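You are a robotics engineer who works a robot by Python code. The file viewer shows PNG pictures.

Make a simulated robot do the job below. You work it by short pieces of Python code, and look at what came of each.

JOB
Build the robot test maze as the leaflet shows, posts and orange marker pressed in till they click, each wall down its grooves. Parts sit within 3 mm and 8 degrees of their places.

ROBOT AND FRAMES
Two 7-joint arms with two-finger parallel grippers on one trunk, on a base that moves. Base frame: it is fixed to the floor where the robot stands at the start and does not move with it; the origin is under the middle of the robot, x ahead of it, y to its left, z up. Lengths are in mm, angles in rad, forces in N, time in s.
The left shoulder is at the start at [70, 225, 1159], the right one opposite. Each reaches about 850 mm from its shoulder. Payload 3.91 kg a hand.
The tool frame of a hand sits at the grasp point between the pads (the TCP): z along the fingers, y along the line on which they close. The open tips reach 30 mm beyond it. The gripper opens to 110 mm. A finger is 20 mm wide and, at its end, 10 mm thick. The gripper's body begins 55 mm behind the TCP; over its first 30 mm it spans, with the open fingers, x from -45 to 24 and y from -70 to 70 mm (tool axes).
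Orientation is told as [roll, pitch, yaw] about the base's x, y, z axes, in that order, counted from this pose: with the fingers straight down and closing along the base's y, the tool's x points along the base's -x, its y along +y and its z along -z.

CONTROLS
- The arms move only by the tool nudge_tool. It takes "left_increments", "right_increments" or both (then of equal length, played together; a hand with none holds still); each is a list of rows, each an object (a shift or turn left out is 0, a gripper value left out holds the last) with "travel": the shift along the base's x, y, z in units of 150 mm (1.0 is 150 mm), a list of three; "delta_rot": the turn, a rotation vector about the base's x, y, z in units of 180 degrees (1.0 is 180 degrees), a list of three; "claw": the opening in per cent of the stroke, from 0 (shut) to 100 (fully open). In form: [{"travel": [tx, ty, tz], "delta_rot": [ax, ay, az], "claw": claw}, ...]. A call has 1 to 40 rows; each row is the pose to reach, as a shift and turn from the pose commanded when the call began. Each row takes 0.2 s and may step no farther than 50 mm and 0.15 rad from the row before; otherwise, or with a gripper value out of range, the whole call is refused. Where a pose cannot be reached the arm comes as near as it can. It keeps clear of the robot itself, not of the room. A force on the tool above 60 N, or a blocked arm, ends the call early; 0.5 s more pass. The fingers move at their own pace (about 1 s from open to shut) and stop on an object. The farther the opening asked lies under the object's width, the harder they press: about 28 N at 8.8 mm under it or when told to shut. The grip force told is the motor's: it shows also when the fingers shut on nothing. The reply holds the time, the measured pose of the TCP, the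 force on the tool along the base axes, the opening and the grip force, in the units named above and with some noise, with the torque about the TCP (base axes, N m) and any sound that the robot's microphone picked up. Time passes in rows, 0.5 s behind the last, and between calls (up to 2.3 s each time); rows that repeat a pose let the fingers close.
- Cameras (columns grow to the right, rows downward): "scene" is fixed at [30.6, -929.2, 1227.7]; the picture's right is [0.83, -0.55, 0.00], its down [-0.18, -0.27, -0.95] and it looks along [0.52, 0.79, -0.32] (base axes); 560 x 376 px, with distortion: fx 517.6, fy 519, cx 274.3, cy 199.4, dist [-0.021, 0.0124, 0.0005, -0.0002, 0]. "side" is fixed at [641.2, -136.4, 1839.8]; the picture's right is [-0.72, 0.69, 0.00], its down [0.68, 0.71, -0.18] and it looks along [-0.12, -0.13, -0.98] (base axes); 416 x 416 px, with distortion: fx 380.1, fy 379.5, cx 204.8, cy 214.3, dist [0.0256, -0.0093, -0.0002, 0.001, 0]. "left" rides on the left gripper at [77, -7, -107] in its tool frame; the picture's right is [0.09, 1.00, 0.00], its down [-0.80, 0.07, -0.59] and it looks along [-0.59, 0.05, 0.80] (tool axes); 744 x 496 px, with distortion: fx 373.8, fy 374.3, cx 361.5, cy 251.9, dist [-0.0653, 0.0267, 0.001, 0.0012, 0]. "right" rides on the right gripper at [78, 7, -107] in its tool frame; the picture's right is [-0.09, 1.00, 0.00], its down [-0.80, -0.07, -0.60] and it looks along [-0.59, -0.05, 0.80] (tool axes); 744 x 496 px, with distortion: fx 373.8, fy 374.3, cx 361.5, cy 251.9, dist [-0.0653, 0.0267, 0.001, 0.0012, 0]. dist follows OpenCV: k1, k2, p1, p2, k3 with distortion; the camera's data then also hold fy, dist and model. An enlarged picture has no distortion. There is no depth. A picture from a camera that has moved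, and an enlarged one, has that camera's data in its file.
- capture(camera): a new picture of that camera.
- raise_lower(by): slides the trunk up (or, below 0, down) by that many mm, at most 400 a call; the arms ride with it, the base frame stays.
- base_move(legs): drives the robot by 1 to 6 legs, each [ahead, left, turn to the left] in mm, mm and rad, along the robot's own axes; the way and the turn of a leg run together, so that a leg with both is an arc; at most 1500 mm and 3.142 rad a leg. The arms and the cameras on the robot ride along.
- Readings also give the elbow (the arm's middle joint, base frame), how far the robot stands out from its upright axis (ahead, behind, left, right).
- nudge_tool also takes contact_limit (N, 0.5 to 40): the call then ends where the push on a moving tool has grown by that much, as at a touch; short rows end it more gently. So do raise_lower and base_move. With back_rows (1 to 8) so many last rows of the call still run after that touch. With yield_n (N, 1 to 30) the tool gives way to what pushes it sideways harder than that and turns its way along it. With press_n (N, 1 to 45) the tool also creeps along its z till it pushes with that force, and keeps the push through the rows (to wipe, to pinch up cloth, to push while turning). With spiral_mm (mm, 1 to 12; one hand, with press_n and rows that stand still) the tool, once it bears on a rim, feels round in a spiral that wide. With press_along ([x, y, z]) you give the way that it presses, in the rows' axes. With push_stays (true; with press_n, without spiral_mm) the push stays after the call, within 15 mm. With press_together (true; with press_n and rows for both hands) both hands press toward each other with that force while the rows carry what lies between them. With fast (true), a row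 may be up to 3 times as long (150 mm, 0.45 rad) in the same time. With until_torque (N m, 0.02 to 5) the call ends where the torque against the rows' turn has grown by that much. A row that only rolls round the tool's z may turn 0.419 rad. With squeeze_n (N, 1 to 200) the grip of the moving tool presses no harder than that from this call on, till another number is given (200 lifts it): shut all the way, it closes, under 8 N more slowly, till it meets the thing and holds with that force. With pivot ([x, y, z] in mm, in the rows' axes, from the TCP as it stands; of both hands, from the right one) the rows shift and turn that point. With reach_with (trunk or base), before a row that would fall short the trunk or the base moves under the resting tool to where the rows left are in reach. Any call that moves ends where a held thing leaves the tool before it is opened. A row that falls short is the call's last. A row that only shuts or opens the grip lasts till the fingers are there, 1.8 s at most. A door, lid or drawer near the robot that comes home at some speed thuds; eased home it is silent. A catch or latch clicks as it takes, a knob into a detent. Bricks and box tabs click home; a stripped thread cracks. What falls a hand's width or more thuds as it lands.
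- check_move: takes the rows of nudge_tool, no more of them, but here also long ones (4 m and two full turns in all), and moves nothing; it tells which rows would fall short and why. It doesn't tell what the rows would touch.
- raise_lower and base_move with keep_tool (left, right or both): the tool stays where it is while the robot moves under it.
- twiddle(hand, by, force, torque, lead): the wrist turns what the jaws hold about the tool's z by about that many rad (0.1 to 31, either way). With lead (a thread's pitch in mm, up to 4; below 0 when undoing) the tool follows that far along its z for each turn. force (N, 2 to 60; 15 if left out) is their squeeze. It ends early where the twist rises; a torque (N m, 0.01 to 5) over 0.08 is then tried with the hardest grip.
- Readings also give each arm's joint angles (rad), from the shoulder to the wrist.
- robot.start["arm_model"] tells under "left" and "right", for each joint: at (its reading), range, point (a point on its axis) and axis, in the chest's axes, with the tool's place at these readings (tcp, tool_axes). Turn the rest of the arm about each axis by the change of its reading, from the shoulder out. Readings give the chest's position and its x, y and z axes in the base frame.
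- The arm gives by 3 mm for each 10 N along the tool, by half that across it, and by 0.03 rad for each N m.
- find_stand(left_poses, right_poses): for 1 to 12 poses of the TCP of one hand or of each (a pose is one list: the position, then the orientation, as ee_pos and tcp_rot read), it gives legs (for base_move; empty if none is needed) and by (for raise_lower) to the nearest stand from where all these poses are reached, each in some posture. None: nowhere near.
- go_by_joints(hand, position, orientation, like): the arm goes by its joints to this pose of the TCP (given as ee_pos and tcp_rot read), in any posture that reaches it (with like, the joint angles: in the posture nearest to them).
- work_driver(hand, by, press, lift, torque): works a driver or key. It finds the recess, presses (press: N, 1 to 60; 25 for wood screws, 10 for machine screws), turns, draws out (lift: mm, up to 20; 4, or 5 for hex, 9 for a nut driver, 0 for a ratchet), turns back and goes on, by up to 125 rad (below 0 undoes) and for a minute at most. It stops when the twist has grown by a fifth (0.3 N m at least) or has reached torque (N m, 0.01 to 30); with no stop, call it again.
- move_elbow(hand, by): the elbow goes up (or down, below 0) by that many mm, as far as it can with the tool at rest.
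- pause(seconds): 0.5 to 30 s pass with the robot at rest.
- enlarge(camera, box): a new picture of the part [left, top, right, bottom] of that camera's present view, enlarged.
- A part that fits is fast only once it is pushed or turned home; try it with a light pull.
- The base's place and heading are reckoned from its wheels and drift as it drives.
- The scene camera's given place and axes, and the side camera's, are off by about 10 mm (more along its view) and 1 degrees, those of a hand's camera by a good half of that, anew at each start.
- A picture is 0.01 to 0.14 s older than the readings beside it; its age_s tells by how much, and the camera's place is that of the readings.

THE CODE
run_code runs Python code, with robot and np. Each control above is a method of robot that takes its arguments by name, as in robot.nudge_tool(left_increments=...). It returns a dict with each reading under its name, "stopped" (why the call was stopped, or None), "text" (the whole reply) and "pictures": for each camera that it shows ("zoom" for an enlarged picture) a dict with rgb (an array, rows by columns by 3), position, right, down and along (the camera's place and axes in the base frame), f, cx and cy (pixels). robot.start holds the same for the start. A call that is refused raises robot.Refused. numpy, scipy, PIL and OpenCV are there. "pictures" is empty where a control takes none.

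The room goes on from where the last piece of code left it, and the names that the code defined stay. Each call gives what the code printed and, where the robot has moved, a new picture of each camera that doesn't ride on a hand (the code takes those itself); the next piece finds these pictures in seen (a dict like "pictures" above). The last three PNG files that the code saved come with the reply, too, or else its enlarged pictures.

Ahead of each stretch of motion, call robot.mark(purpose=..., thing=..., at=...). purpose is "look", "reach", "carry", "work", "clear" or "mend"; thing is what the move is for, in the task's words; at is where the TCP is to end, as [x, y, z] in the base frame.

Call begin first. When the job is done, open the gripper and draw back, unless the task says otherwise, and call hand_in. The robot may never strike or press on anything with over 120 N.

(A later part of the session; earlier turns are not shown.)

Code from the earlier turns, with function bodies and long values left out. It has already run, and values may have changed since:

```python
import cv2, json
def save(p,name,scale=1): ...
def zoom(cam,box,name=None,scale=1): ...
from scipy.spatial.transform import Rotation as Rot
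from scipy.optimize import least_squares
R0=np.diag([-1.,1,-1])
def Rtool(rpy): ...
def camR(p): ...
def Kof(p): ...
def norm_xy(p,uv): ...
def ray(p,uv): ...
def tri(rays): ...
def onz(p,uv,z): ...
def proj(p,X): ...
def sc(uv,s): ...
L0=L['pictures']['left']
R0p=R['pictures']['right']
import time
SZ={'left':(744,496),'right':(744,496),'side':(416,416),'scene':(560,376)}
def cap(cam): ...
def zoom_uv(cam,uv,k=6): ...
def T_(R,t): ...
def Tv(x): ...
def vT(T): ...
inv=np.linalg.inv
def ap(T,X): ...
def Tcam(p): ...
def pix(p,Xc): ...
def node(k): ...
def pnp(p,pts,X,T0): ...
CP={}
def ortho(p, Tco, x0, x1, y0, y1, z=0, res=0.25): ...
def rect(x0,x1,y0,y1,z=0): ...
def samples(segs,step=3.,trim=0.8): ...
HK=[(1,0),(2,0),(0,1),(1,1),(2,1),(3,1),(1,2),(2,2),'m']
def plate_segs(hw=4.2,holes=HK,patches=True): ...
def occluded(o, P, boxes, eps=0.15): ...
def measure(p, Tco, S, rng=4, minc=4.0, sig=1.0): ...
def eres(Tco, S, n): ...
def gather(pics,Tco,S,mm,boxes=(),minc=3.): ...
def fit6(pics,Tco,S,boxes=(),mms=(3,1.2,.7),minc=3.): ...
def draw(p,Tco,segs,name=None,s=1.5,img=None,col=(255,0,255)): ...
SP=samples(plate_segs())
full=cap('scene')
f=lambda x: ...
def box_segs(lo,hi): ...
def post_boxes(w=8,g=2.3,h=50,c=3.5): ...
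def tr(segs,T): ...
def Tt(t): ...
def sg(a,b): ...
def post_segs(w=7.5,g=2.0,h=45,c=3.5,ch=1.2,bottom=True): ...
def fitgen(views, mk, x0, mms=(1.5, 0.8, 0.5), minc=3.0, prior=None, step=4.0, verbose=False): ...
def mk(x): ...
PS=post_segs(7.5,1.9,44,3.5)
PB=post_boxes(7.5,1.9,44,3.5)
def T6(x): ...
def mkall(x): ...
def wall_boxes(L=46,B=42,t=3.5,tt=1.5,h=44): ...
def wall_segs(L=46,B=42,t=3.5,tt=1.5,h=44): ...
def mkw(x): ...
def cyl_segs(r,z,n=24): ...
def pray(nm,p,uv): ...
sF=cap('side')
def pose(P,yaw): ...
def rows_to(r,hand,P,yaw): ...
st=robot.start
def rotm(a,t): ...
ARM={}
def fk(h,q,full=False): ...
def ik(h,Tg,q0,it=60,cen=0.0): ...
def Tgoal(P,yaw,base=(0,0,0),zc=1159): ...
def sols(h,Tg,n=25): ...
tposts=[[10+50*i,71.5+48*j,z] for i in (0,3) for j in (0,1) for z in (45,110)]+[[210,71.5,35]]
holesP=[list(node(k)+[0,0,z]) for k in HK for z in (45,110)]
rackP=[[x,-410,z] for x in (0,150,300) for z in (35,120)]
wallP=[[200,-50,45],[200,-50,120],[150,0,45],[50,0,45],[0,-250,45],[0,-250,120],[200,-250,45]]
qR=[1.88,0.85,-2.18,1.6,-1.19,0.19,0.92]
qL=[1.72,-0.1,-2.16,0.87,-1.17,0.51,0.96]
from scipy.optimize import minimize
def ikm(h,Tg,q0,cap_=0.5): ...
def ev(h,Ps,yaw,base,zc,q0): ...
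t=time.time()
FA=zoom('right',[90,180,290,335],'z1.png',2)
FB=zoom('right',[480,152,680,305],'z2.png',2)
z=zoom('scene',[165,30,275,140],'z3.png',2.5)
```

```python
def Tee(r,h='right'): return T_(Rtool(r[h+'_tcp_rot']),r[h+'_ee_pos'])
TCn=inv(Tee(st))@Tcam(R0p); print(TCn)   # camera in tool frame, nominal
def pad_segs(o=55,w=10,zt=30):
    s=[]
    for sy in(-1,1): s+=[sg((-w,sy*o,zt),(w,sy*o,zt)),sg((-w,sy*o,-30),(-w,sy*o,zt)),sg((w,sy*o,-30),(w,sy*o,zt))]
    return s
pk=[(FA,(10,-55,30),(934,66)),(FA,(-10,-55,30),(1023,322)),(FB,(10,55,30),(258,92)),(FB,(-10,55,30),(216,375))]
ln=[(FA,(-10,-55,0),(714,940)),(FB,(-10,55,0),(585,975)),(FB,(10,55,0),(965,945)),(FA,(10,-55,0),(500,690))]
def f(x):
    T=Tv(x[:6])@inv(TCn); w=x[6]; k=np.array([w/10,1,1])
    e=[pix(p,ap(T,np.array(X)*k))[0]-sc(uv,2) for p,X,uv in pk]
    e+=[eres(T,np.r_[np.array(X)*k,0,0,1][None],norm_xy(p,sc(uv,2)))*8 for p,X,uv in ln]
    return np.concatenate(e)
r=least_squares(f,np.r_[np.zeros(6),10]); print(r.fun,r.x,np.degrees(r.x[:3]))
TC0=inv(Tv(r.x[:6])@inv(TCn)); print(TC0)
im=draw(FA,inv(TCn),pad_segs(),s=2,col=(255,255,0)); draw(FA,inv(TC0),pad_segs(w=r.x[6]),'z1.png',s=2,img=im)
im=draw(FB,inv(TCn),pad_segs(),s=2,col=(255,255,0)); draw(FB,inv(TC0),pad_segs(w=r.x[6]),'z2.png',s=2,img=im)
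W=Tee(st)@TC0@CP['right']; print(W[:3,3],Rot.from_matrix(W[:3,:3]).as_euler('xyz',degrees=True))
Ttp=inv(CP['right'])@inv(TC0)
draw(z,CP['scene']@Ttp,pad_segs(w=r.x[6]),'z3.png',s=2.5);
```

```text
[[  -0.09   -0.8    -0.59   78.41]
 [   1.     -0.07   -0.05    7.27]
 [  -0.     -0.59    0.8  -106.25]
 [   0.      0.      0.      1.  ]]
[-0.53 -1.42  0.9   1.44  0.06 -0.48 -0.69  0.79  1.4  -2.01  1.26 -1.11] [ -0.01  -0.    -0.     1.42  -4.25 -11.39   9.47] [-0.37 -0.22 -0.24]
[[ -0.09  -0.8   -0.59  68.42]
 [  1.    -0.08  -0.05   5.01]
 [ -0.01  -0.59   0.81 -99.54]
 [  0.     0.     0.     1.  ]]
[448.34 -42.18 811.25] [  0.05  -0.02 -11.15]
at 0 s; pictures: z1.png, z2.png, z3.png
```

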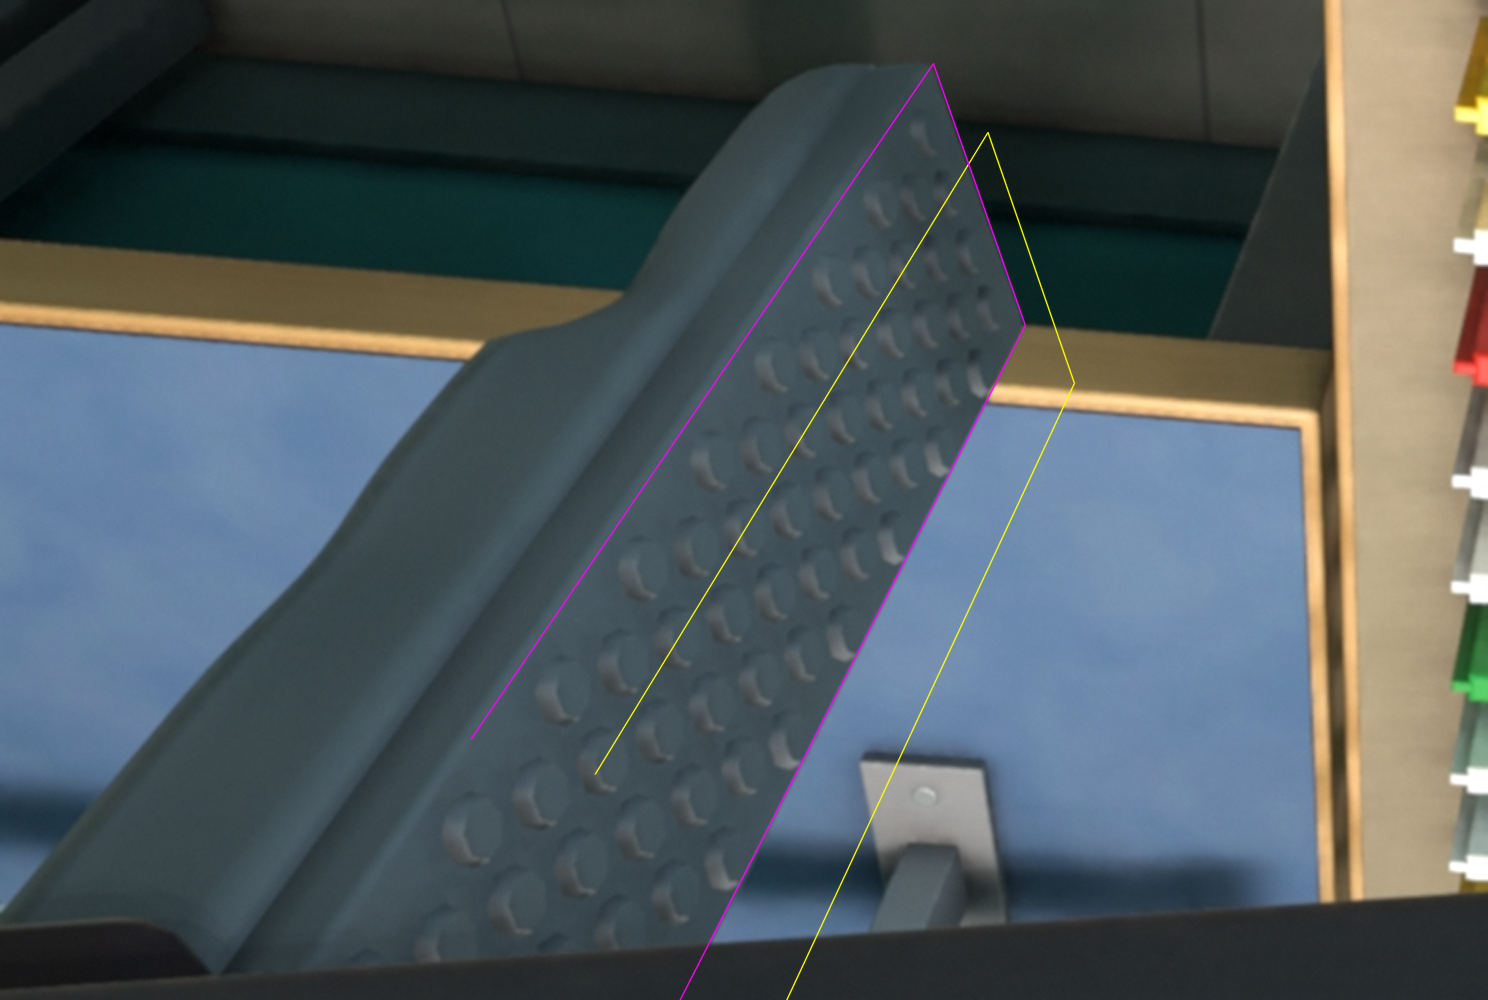

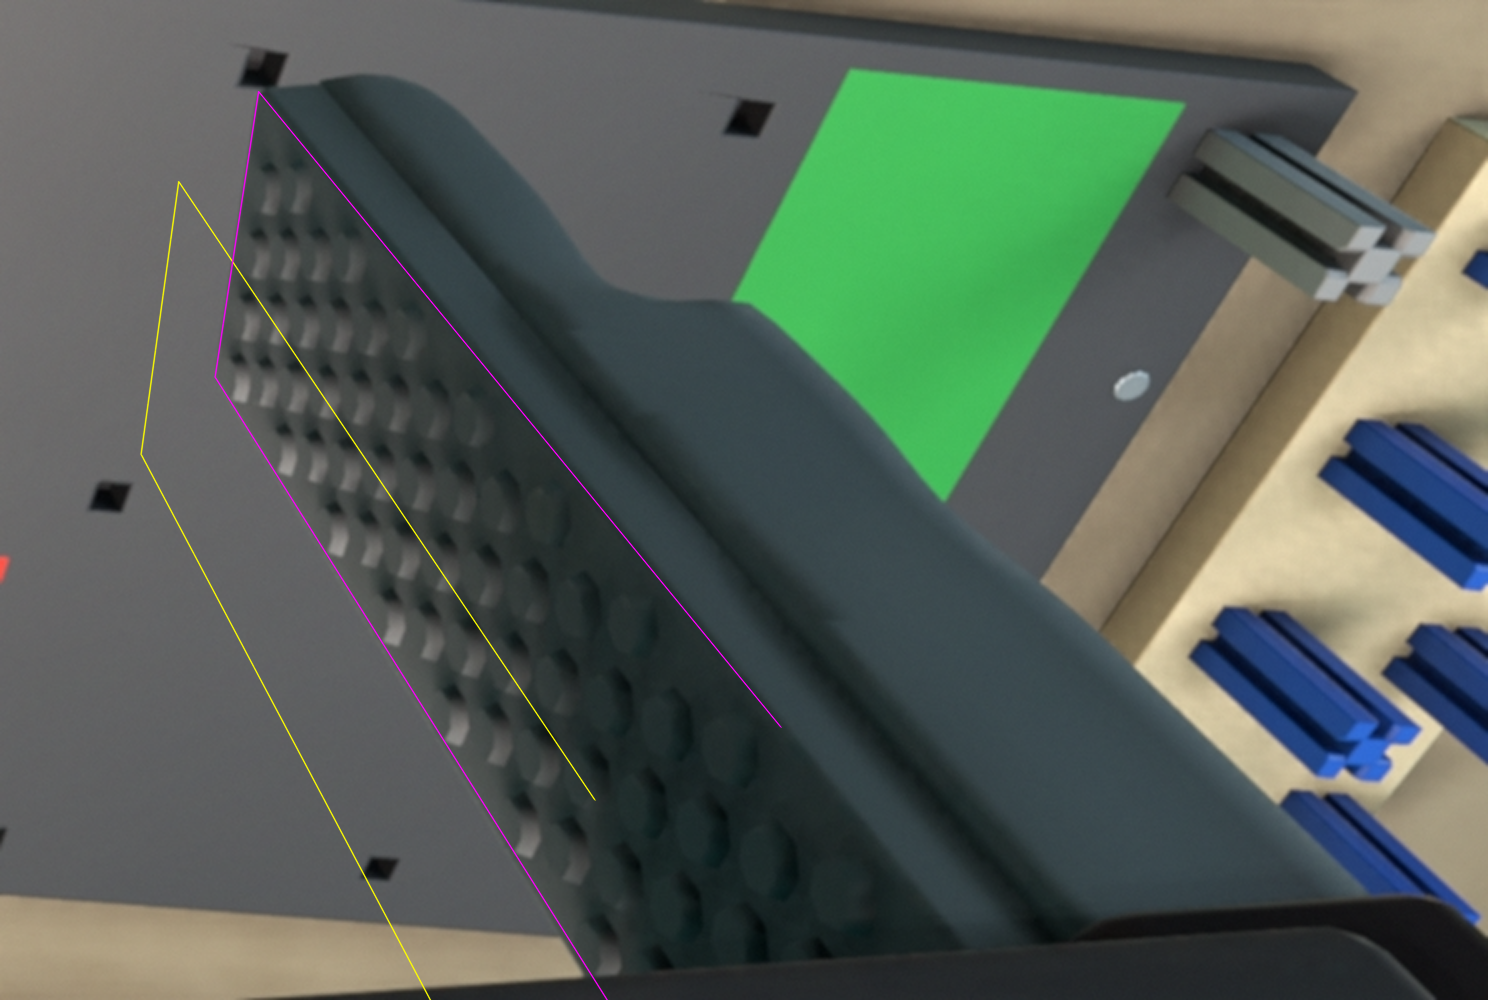

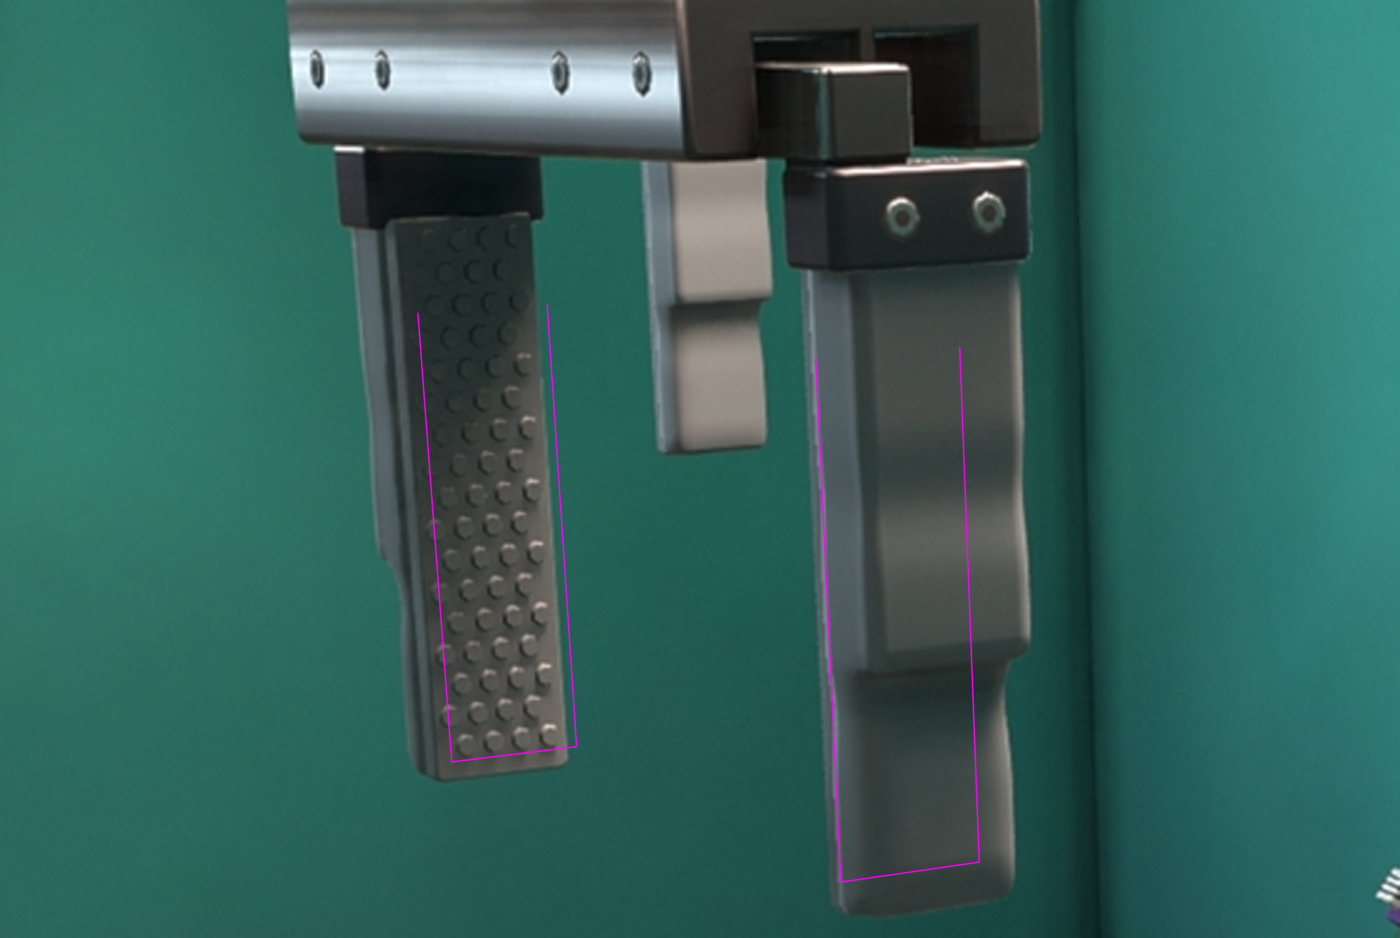

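```python
TP=T_(Rot.from_euler('z',-11.4,degrees=True).as_matrix(),[455,-41,806]); YAW=np.radians(-11.4)
B=(115,5,0); ZC=1280
for P,y in [([10,71,130],90),([10,120,42],90),([160,120,42],90),([210,71,35],90),([0,-200,42],90),([0,-200,115],90),([0,-250,115],90),([200,-100,42],90),([100,-300,42],90),([0,-410,35],90),([0,-410,110],90),([300,-410,35],90),([150,0,44],180),([150,0,44],0),([50,0,44],0),([50,-100,44],0),([50,-300,44],0),([150,-300,44],0),([50,-300,110],180)]:
    q0=np.array(qR); q0[6]=0.92+np.radians(90-y)
    q,e,mg=ikm('right',Tgoal(P,y,B,ZC),q0); print(P,y,q,round(mg,2),fk('right',q,True)[1][3])
qa=np.array(st['right_joint angles']); qb,e,mg=ikm('right',Tgoal([10,71,130],90,B,ZC),qR)
for s in np.linspace(0,1,9):
    T,P,A=fk('right',qa+(qb-qa)*s,True); print(round(s,2),T[:3,3]+[B[0],B[1],ZC],T[:3,2],P[3]+[B[0],B[1],ZC])
print(robot.find_stand(right_poses=[pose(P,90) for P in ([10,120,42],[160,120,42],[210,71,35],[0,-200,42],[0,-410,35],[300,-410,35])])['text'])
for d in ([-60,330,0],[-100,300,-50],[0,330,0]):
    print(robot.check_move(left_increments=[{'travel':list(np.array(d)/150)}])['text'])
```

```text
[10, 71, 130] 90 [ 1.83  0.05 -2.1   1.85 -1.01  0.12  1.96] 0.46 [ 360.13 -221.77   68.58]
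[10, 120, 42] 90 [ 1.45 -0.06 -2.01  1.48 -1.13 -0.08  1.75] 0.34 [ 362.11 -185.45  -44.25]
[160, 120, 42] 90 [ 1.38 -0.12 -1.94  0.87 -1.18  0.07  1.24] 0.28 [ 356.34 -168.76  -61.4 ]
[210, 71, 35] 90 [ 1.41 -0.05 -2.04  0.81 -1.12  0.19  1.14] 0.35 [ 360.37 -189.06  -56.68]
[0, -200, 42] 90 [ 1.25  1.13 -1.9   2.15 -1.11 -0.44  1.14] 0.36 [ 203.36 -485.92  -50.29]
[0, -200, 115] 90 [ 1.52  1.19 -1.93  2.32 -1.28 -0.29  1.3 ] 0.19 [ 196.3  -494.    -12.21]
[0, -250, 115] 90 [ 1.44  1.41 -1.85  2.33 -1.28 -0.29  1.08] 0.19 [ 134.21 -515.55  -12.94]
[200, -100, 42] 90 [ 1.54  0.5  -2.11  1.39 -1.01  0.07  1.12] 0.45 [ 338.3  -351.38  -18.26]
[100, -300, 42] 90 [ 1.52  1.24 -2.11  1.84 -1.01 -0.16  0.76] 0.46 [ 181.57 -500.41  -14.54]
[0, -410, 35] 90 [ 1.34  1.71 -2.03  1.98 -0.91 -0.22  0.38] 0.53 [  41.18 -522.29   -1.8 ]
[0, -410, 110] 90 [ 1.03  1.85 -1.53  2.14 -1.09 -0.13  0.46] 0.38 [  14.12 -516.84   33.92]
[300, -410, 35] 90 [ 1.37  0.7  -2.12  0.58 -1.02  0.45  0.26] 0.44 [ 301.16 -402.56  -56.99]
[150, 0, 44] 180 [ 1.54  0.26 -2.12  1.42 -1.02  0.06 -0.2 ] 0.45 [ 360.96 -284.37  -16.85]
[150, 0, 44] 0 [ 1.33  0.34 -1.77  1.36 -1.24 -0.16  2.78] 0.22 [ 346.89 -305.4   -72.28]
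[50, 0, 44] 0 [ 1.08  0.43 -1.53  1.67 -1.44 -0.46  2.98] 0.02 [ 315.7  -328.82 -131.09]
[50, -100, 44] 0 [ 1.12  0.76 -1.62  1.9  -1.33 -0.42  2.86] 0.14 [ 274.96 -415.29 -100.03]
[50, -300, 44] 0 [ 1.49  1.36 -2.11  2.01 -1.01 -0.26  2.35] 0.46 [ 147.03 -512.2   -15.26]
[150, -300, 44] 0 [ 1.54  1.12 -2.11  1.66 -1.01 -0.06  2.3 ] 0.46 [ 214.19 -484.71  -12.73]
[50, -300, 110] 180 [ 1.89  1.44 -2.3   2.14 -1.2  -0.18 -0.72] 0.27 [ 123.81 -518.01    6.01]
0.0 [ 391.82 -404.22 1277.7 ] [ 0. -0. -1.] [  91.33 -389.72 1510.07]
0.12 [ 415.04 -412.69 1214.98] [ 0.09  0.26 -0.96] [  92.72 -459.53 1435.53]
0.25 [ 454.19 -375.97 1148.94] [ 0.11  0.48 -0.87] [ 128.19 -503.75 1356.24]
0.38 [ 494.95 -297.76 1096.64] [ 0.04  0.62 -0.78] [ 193.15 -518.1  1289.55]
0.5 [ 519.   -194.36 1062.71] [-0.08  0.67 -0.74] [ 275.62 -501.74 1248.66]
0.62 [ 516.08  -90.15 1038.66] [-0.2   0.62 -0.76] [ 359.34 -457.19 1239.57]
0.75 [ 492.57   -9.75 1011.01] [-0.26  0.47 -0.84] [ 427.92 -389.8  1260.11]
0.88 [470.49  30.56 973.57] [-0.2   0.25 -0.95] [ 468.65 -306.89 1301.02]
1.0 [476.34  29.12 936.  ] [-0. -0. -1.] [ 475.13 -216.77 1348.58]
legs: [[150.0, -75.0, 0.0], [0.0, 0.0, 0.262]]
by: 100.0
left hand would fall short: row 1 (row 1: joint 1, 7 at its end (1 is at the shoulder); short by 225.0 mm and 0.0 rad; another posture of the arm reaches the last pose; with reach_with the robot looks for a place from which the rows are in reach)
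left hand would fall short: row 1 (row 1: joint 1, 7 at its end (1 is at the shoulder); short by 194.0 mm and 0.0 rad; another posture of the arm reaches the last pose; with reach_with the robot looks for a place from which the rows are in reach)
left hand would fall short: row 1 (row 1: joint 1, 3, 7 at its end (1 is at the shoulder); short by 207.0 mm and 0.0 rad; another posture of the arm reaches the last pose; with reach_with the robot looks for a place from which the rows are in reach)
at 0 s; pictures: scene, side
```

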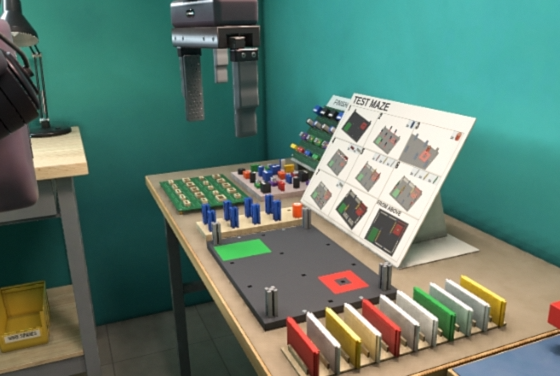

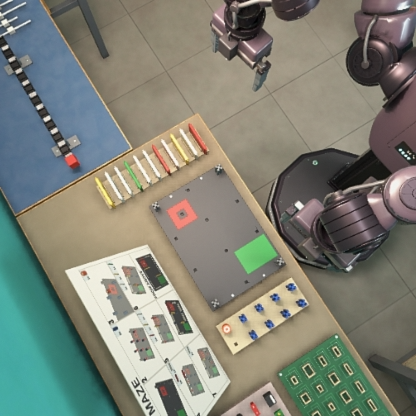

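```python
for d,yw in (([0,330,0],0.9),([0,330,-60],0.9),([30,330,-100],1.0),([40,300,-50],0.9),([0,380,-120],1.2)):
    print(d,yw,robot.check_move(left_increments=[{'travel':list(np.array(d)/150),'delta_rot':[0,0,yw/np.pi]}])['text'])
```

```text
[0, 330, 0] 0.9 left hand would fall short: row 1 (row 1: joint 3, 7 at its end (1 is at the shoulder); short by 49.0 mm and 0.122 rad; the last pose is in reach with the trunk moved by -50.0 mm; with reach_with the robot looks for a place from which the rows are in reach)
[0, 330, -60] 0.9 every row is in reach
[30, 330, -100] 1.0 every row is in reach
[40, 300, -50] 0.9 every row is in reach
[0, 380, -120] 1.2 every row is in reach
at 0 s; pictures: scene, side
```

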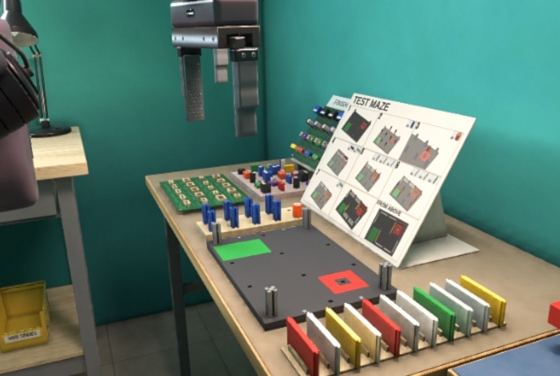

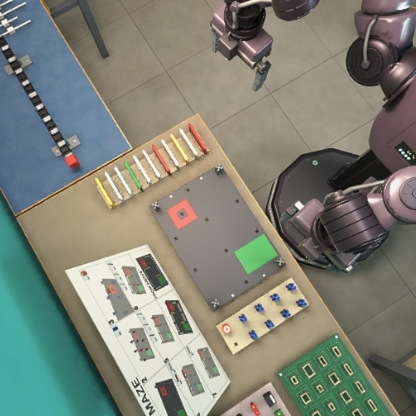

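```python
def brief(r,h='right'):
    print('t',r['time_s'],'stop',r['stopped'],'pos',r[h+'_ee_pos'],'rot',r[h+'_tcp_rot'],'F',r[h+'_wrist_force'],'Tq',r[h+'_wrist_torque'],'open',r[h+'_opening'],'grip',r[h+'_gripper_force'],'q',np.array(r[h+'_joint angles']),'chest',r['chest position'])
    extra=[l for l in r['text'].split('\n') if not any(l.startswith(k) for k in ('time_s','left_','right_','trunk travel','robot x','stands out','chest '))]
    if extra: print('   ',' | '.join(extra))
first=[float(v) for v in ap(TP,[10,71.5,130])]
robot.mark(purpose='reach',thing='first blue post (take the stand at the table, idle left hand aside)',at=first)
r=robot.raise_lower(by=120); brief(r)
r=robot.base_move(legs=[[115,5,0]]); brief(r); print(r['robot x, y, heading'])
n=11; s=np.arange(1,n+1)/n; s=s*s*(3-2*s)
r=robot.nudge_tool(left_increments=[{'travel':list(np.array([0,330,-60])*k/150),'delta_rot':[0,0,0.9*k/np.pi]} for k in s]); brief(r,'left'); brief(r)
print(robot.find_stand(right_poses=[pose(P,90) for P in ([10,120,42],[160,120,42],[210,71,35],[0,-200,42],[0,-410,35],[300,-410,35],[0,-250,110])])['text'])
```

```text
t 2.0 stop None pos [284.5, -413.7, 1273.0] rot [0.0, 0.002, 0.001] F [-0.9, -0.3, 0.5] Tq [0.03, 0.0, 0.03] open 110.1 grip 0.1 q [ 0.46  2.54 -0.13  2.11 -1.46  0.97  1.86] chest [3.5, -3.2, 1279.2]
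t 4.0 stop None pos [395.2, -408.7, 1274.6] rot [0.0, 0.004, 0.001] F [-0.6, -0.3, -0.5] Tq [0.04, 0.02, 0.0] open 110.1 grip 0.1 q [ 0.46  2.54 -0.13  2.11 -1.46  0.97  1.86] chest [116.3, 2.6, 1279.3]
[109.2, 5.3, 0.003]
t 7.1 stop None pos [550.7, 276.8, 1229.0] rot [0.003, 0.003, 0.903] F [-1.0, 0.3, 0.5] Tq [0.0, 0.0, -0.01] open 109.9 grip 0.0 q [ 2.83  0.65 -2.57  1.89 -1.29  0.83 -2.95] chest [115.2, 5.1, 1279.0]
    left joints allow a turn about the tool's z of: [0.0, -5.934]
t 7.1 stop None pos [393.1, -407.0, 1274.3] rot [0.0, 0.002, 0.001] F [-1.1, -0.3, -0.9] Tq [0.01, 0.01, 0.01] open 110.1 grip 0.1 q [ 0.45  2.54 -0.13  2.1  -1.46  0.97  1.85] chest [115.2, 5.1, 1279.0]
    left joints allow a turn about the tool's z of: [0.0, -5.934]
legs: [[75.0, 0.0, 0.0]]
by: 0.0
at 7 s; pictures: scene, side
```

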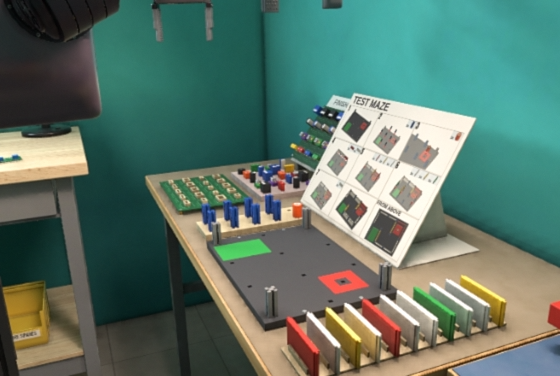

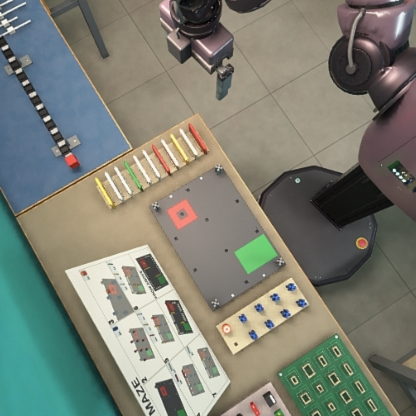

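```python
cur=r
TC=TC0.copy()
def pred_CP(r): return inv(Tee(r)@TC)@TPr
TPr=Tee(st)@TC@CP['right']
def zoom_pts(cam,Tco,P,pad=12,kmax=6):
    ref={'left':L0,'right':R0p,'side':sF,'scene':full}[cam]
    uv=pix(ref,ap(Tco,np.array(P,float))); lo=uv.min(0)-pad; hi=uv.max(0)+pad; W,H=SZ[cam]
    k=min(kmax,W/(hi[0]-lo[0]),H/(hi[1]-lo[1]))
    return zoom_uv(cam,(lo+hi)/2,max(k,1.0))
T=pred_CP(cur)
pics=[zoom_pts('right',T,[[-18,-318,0],[218,-318,0],[218,-180,0],[-18,-180,0]]),zoom_pts('right',T,[[-18,18,0],[218,18,0],[218,-120,0],[-18,-120,0]])]
T1,SS,NN,e=fit6(pics,T,SP,mms=(5,2.5,1.2,.7)); print(len(e),np.median(np.abs(e)))
def show(W): return (W[:3,3],Rot.from_matrix(W[:3,:3]).as_euler('xyz',degrees=True))
print(show(Tee(cur)@TC@T1))
draw(pics[0],T1,plate_segs(),'z1.png');draw(pics[1],T1,plate_segs(),'z2.png')
TPr=Tee(cur)@TC@T1
TP=T_(Rot.from_euler('z',show(TPr)[1][2],degrees=True).as_matrix(),TPr[:3,3]); YAW=np.radians(show(TPr)[1][2])
for P in ([10,120,42],[160,120,42],[210,71,35],[0,-200,42],[0,-410,35],[300,-410,35],[270,-410,35],[0,-250,110]):
    print(P,robot.find_stand(right_poses=[pose(P,90)])['text'].replace('\n',' '))
```

```text
436 0.0968183446438641
(array([444.86, -40.46, 812.26]), array([  0.15,  -0.2 , -11.1 ]))
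[10, 120, 42] legs: [] by: 0.0
[160, 120, 42] legs: [[75.0, 0.0, 0.0]] by: 0.0
[210, 71, 35] legs: [[75.0, 0.0, 0.0]] by: 0.0
[0, -200, 42] legs: [] by: 0.0
[0, -410, 35] legs: [] by: 0.0
[300, -410, 35] legs: [[75.0, -75.0, 0.0]] by: 0.0
[270, -410, 35] legs: [[75.0, 0.0, 0.0]] by: 0.0
[0, -250, 110] legs: [] by: 0.0
at 7 s; pictures: scene, side, z1.png, z2.png
```

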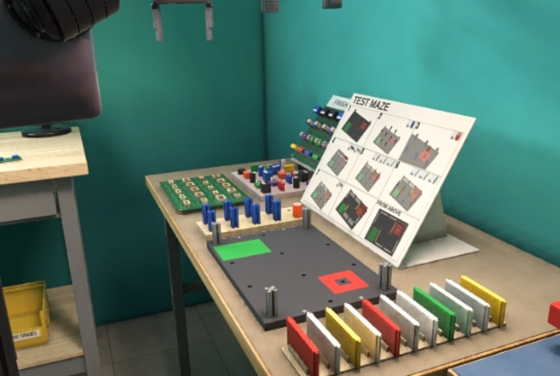

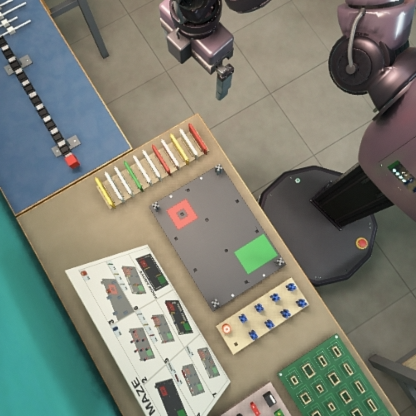

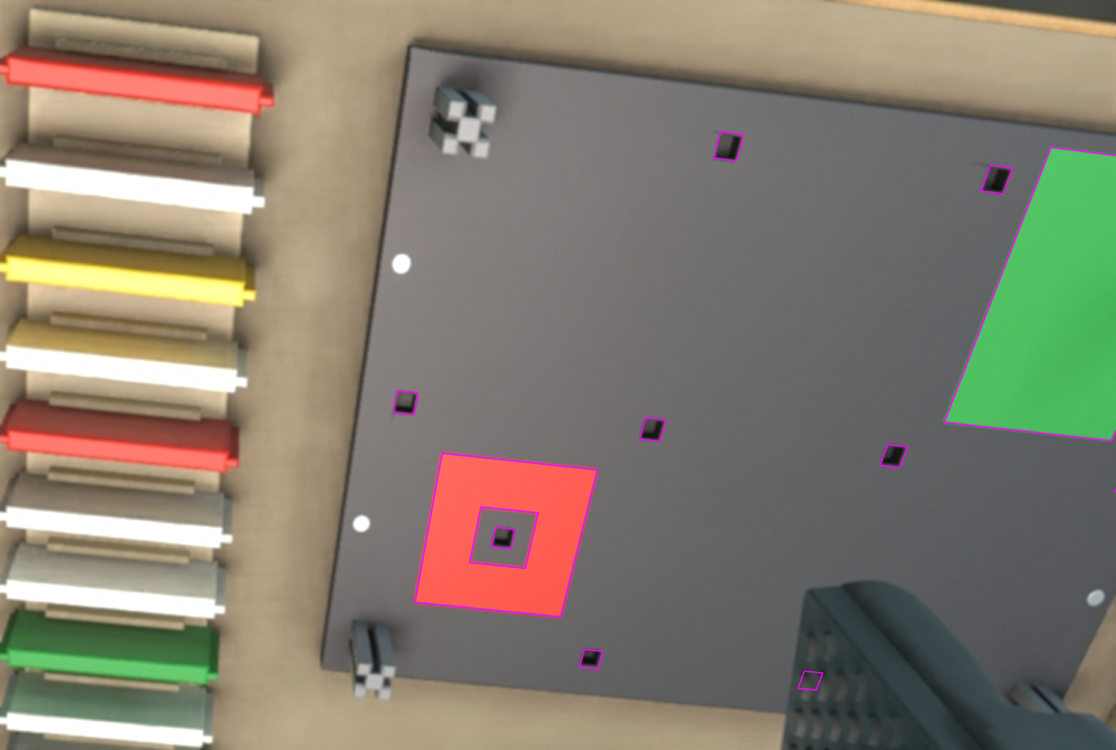

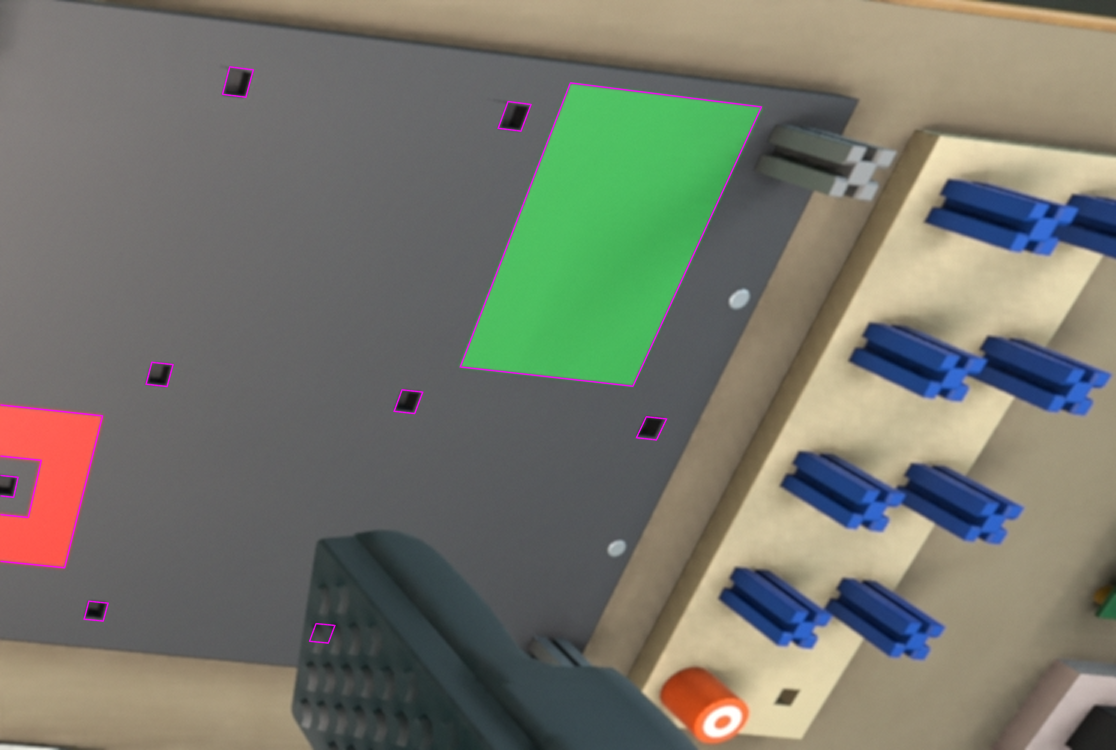

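```python
def Tchest(r): return T_(np.array(r['chest axes']).T,r['chest position'])
def Tg_w(P,yaw): return T_(Rtool([0,0,YAW+np.radians(yaw)]),ap(TP,P))
qb,e,mg=ikm('right',inv(Tchest(cur))@Tg_w([10,71.5,125],90),qR); print(qb,e,mg)
g=pose([10,71.5,125],90)
robot.mark(purpose='reach',thing='first blue post',at=pose([10,71.5,42],90)[:3])
cur=robot.go_by_joints(hand='right',position=g[:3],orientation=g[3:],like=[float(v) for v in qb]); brief(cur); print(g)
p=cap('right'); save(p,'r.png',1.5)
```

```text
[ 1.84  0.06 -2.1   1.88 -1.01  0.11  1.98] 2.196733732104722e-05 0.45795963535374185
t 13.2 stop None pos [468.9, 27.6, 937.5] rot [0.006, 0.0, 1.377] F [-0.4, 0.4, 0.2] Tq [0.03, 0.01, 0.01] open 110.1 grip 0.0 q [ 1.81  0.07 -2.05  1.88 -1.06  0.1   1.97] chest [115.6, 6.2, 1276.4]
[468.4452782933176, 27.778678657953904, 937.2608984822398, 0, 0, 1.3770318389000207]
at 13 s; pictures: scene, side, r.png
```

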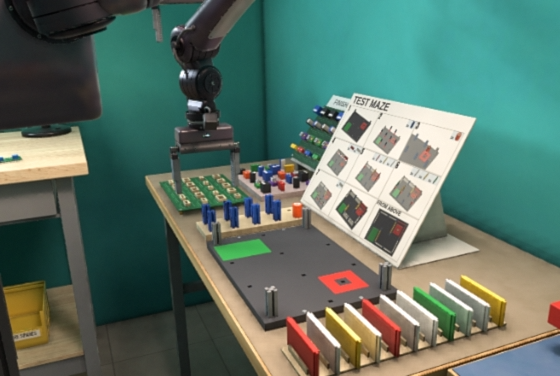

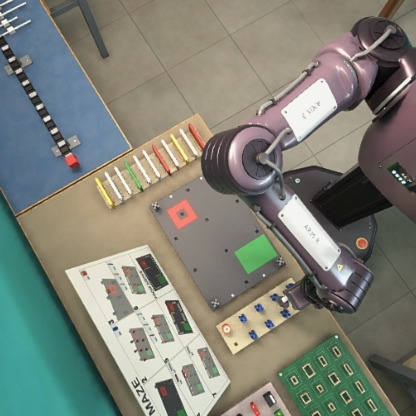

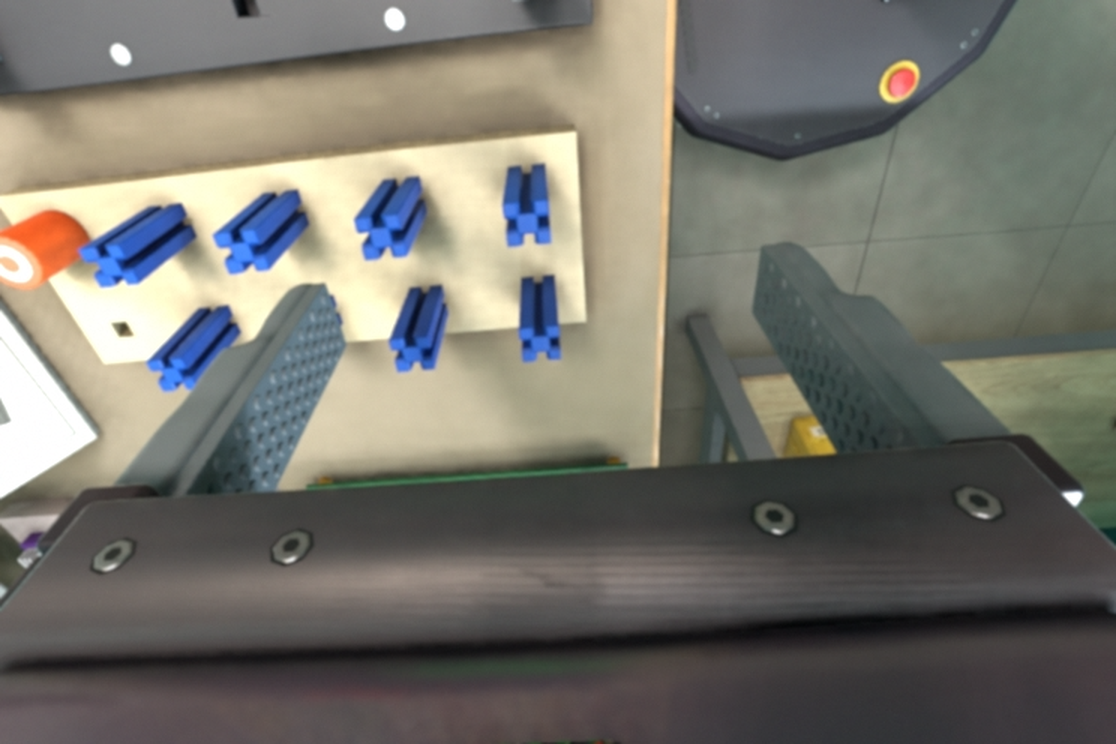

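```python
TRAY={(i,j):np.array([10.04+50.03*i,71.5+48.25*j,-0.4]) for i in range(4) for j in range(2)}
present=set(TRAY)
def tray_model(keys):
    s=sum([tr(PS,Tt(TRAY[k])) for k in keys],[]); b=[(Tt(TRAY[k]),lo,hi) for k in keys for lo,hi in PB]; return s,b
def grip_boxes(Tpt,o):
    # gripper as boxes, Tpt: tool in the plate frame
    return [(Tpt,(-12,o/2-1,-60),(12,o/2+17,31)),(Tpt,(-12,-o/2-17,-60),(12,-o/2+1,31)),(Tpt,(-45,-75,-100),(26,75,-42))]
T=pred_CP(cur)
s,b=tray_model(present)
pics=[zoom_pts('right',T,[[-10,50,0],[70,50,0],[70,140,44],[-10,140,44]],pad=20),zoom_pts('right',T,[[90,50,0],[170,50,0],[170,140,44],[90,140,44]],pad=20)]
im=draw(p,T,s+plate_segs(),'z1.png')
zsn=zoom('scene',[160,120,260,220]); Tpt=inv(T)@inv(TC)
draw(zsn,CP['scene']@Tpt,pad_segs(55.5,9.7),'z2.png',s=2.5)
def chk(P,yaw):
    q=pose(P,yaw); p0=np.array(cur['right_ee_pos']); 
    return robot.check_move(right_increments=[{'travel':list((np.array(q[:3])-p0)/150),'delta_rot':[0,0,(q[5]-cur['right_tcp_rot'][2])/np.pi]}])['text']
for P,y in (([160,120,42],90),([210,71,35],90),([0,-200,115],90),([0,-410,35],90),([300,-410,35],90),([270,-410,35],90),([150,0,44],180),([50,-300,110],180),([50,-300,44],0)): print(P,y,chk(P,y))
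```

```text
[160, 120, 42] 90 every row is in reach
[210, 71, 35] 90 every row is in reach
[0, -200, 115] 90 every row is in reach
[0, -410, 35] 90 every row is in reach
[300, -410, 35] 90 every row is in reach
[270, -410, 35] 90 every row is in reach
[150, 0, 44] 180 every row is in reach
[50, -300, 110] 180 every row is in reach
[50, -300, 44] 0 every row is in reach
at 13 s; pictures: scene, side, z1.png, z2.png
```

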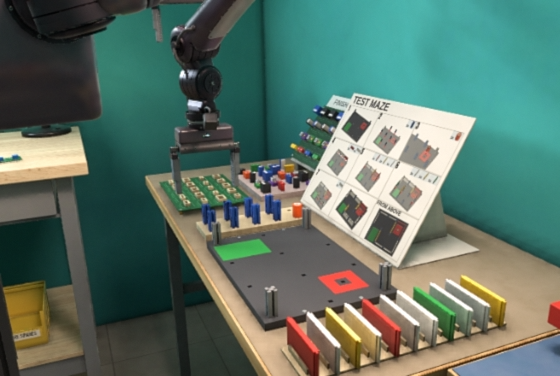

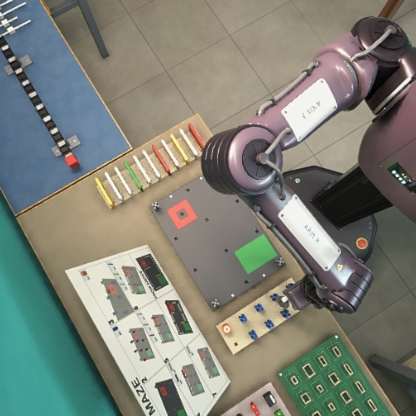

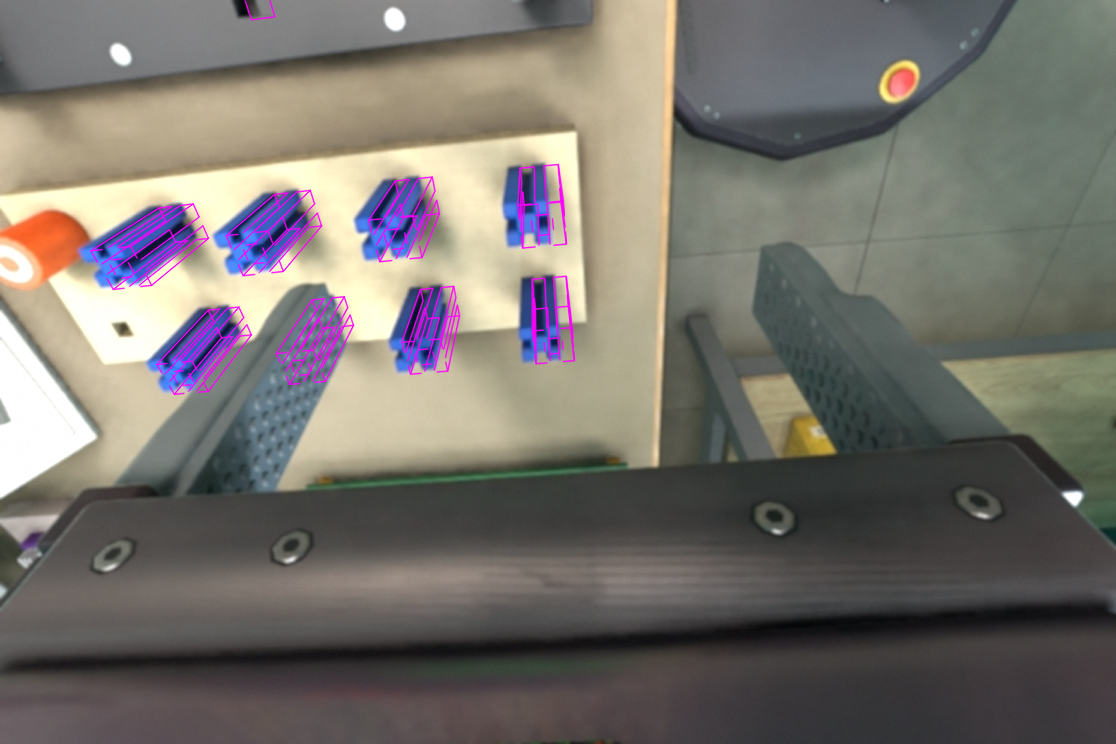

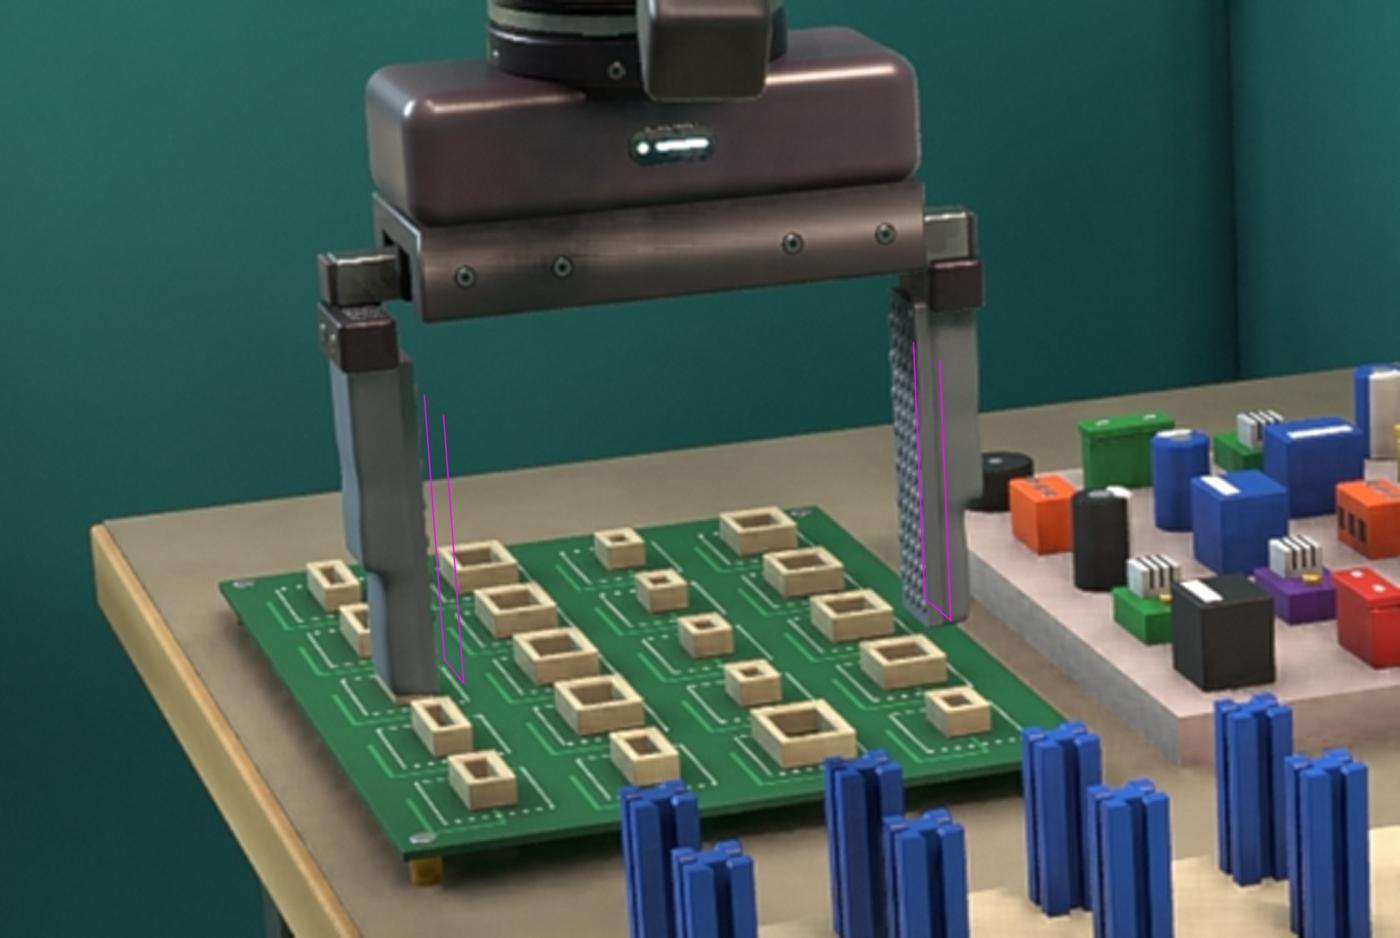

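```python
def grads(p,sig):
    key='_g%.1f'%sig
    if key not in p:
        im=cv2.GaussianBlur(p['rgb'].astype(np.float32),(0,0),sig)
        p[key]=(cv2.Sobel(im,cv2.CV_32F,1,0)/8*sig,cv2.Sobel(im,cv2.CV_32F,0,1)/8*sig)
    return p[key]
def coarse(pics,Tco,S,boxes=(),R=(7,7,3),step=.7,sig=2.0):
    if len(boxes): S=S[~occluded(inv(Tco)[:3,3],S[:,:3],boxes)]
    G=np.stack(np.meshgrid(*[np.arange(-int(r/step),int(r/step)+1)*step for r in R],indexing='ij'),-1).reshape(-1,3); tot=np.zeros(len(G))
    for p in pics:
        gx,gy=grads(p,sig); H,W=gx.shape[:2]; C=ap(Tco,S[:,:3]); u0=pix(p,C); ok=(C[:,2]>20)&(np.hypot(C[:,0],C[:,1])<1.5*C[:,2])&(u0[:,0]>15)&(u0[:,0]<W-15)&(u0[:,1]>15)&(u0[:,1]<H-15)
        if ok.sum()==0: continue
        Sx=S[ok];u0=u0[ok]; d=pix(p,ap(Tco,Sx[:,:3]+Sx[:,3:6]*Sx[:,6:7]))-u0; w=np.linalg.norm(d,axis=1); n=np.c_[-d[:,1],d[:,0]]/w[:,None]
        J=np.stack([pix(p,ap(Tco,Sx[:,:3]+e))-u0 for e in np.eye(3)],-1)
        for c0 in range(0,len(G),1500):
            uv=u0[None]+np.einsum('sij,gj->gsi',J,G[c0:c0+1500]); ii=np.clip(uv[...,1].round().astype(int),0,H-1); jj=np.clip(uv[...,0].round().astype(int),0,W-1)
            v=np.linalg.norm(gx[ii,jj]*n[None,:,0:1]+gy[ii,jj]*n[None,:,1:2],axis=-1)
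            tot[c0:c0+1500]+=(np.sqrt(v+1)*w).sum(1)
    return G[np.argmax(tot)]
s,b=tray_model(present); ST=samples(s,6); bx=b+grip_boxes(inv(T)@inv(TC),110)
d=coarse(pics,T,ST,bx); print(d)
T2,SS,NN,e=fit6(pics,T@Tt(d),ST,bx,mms=(1.2,.8,.5)); print(len(e),np.median(np.abs(e)))
print('plate in readings',show(Tee(cur)@TC@T2)); Tpt=inv(T2)@inv(TC); print('tool in plate',Tpt[:3,3],Rot.from_matrix(Tpt[:3,:3]@R0).as_euler('xyz',degrees=True))
draw(pics[0],T2,s,'z1.png'); draw(pics[1],T2,s,'z2.png')
zf=zoom('scene',[160,140,253,202]); draw(zf,CP['scene']@Tpt,pad_segs(55,9.5),'z3.png',s=2.5);
```

```text
[ 4.9 -0.7 -0.7]
626 0.09237494334840377
plate in readings (array([449.4, -42.2, 812.4]), array([ -0.17,  -0.  , -11.12]))
tool in plate [  5.68  71.87 125.32] [ 0.34 -0.17 90.01]
at 13 s; pictures: z1.png, z2.png, z3.png
```

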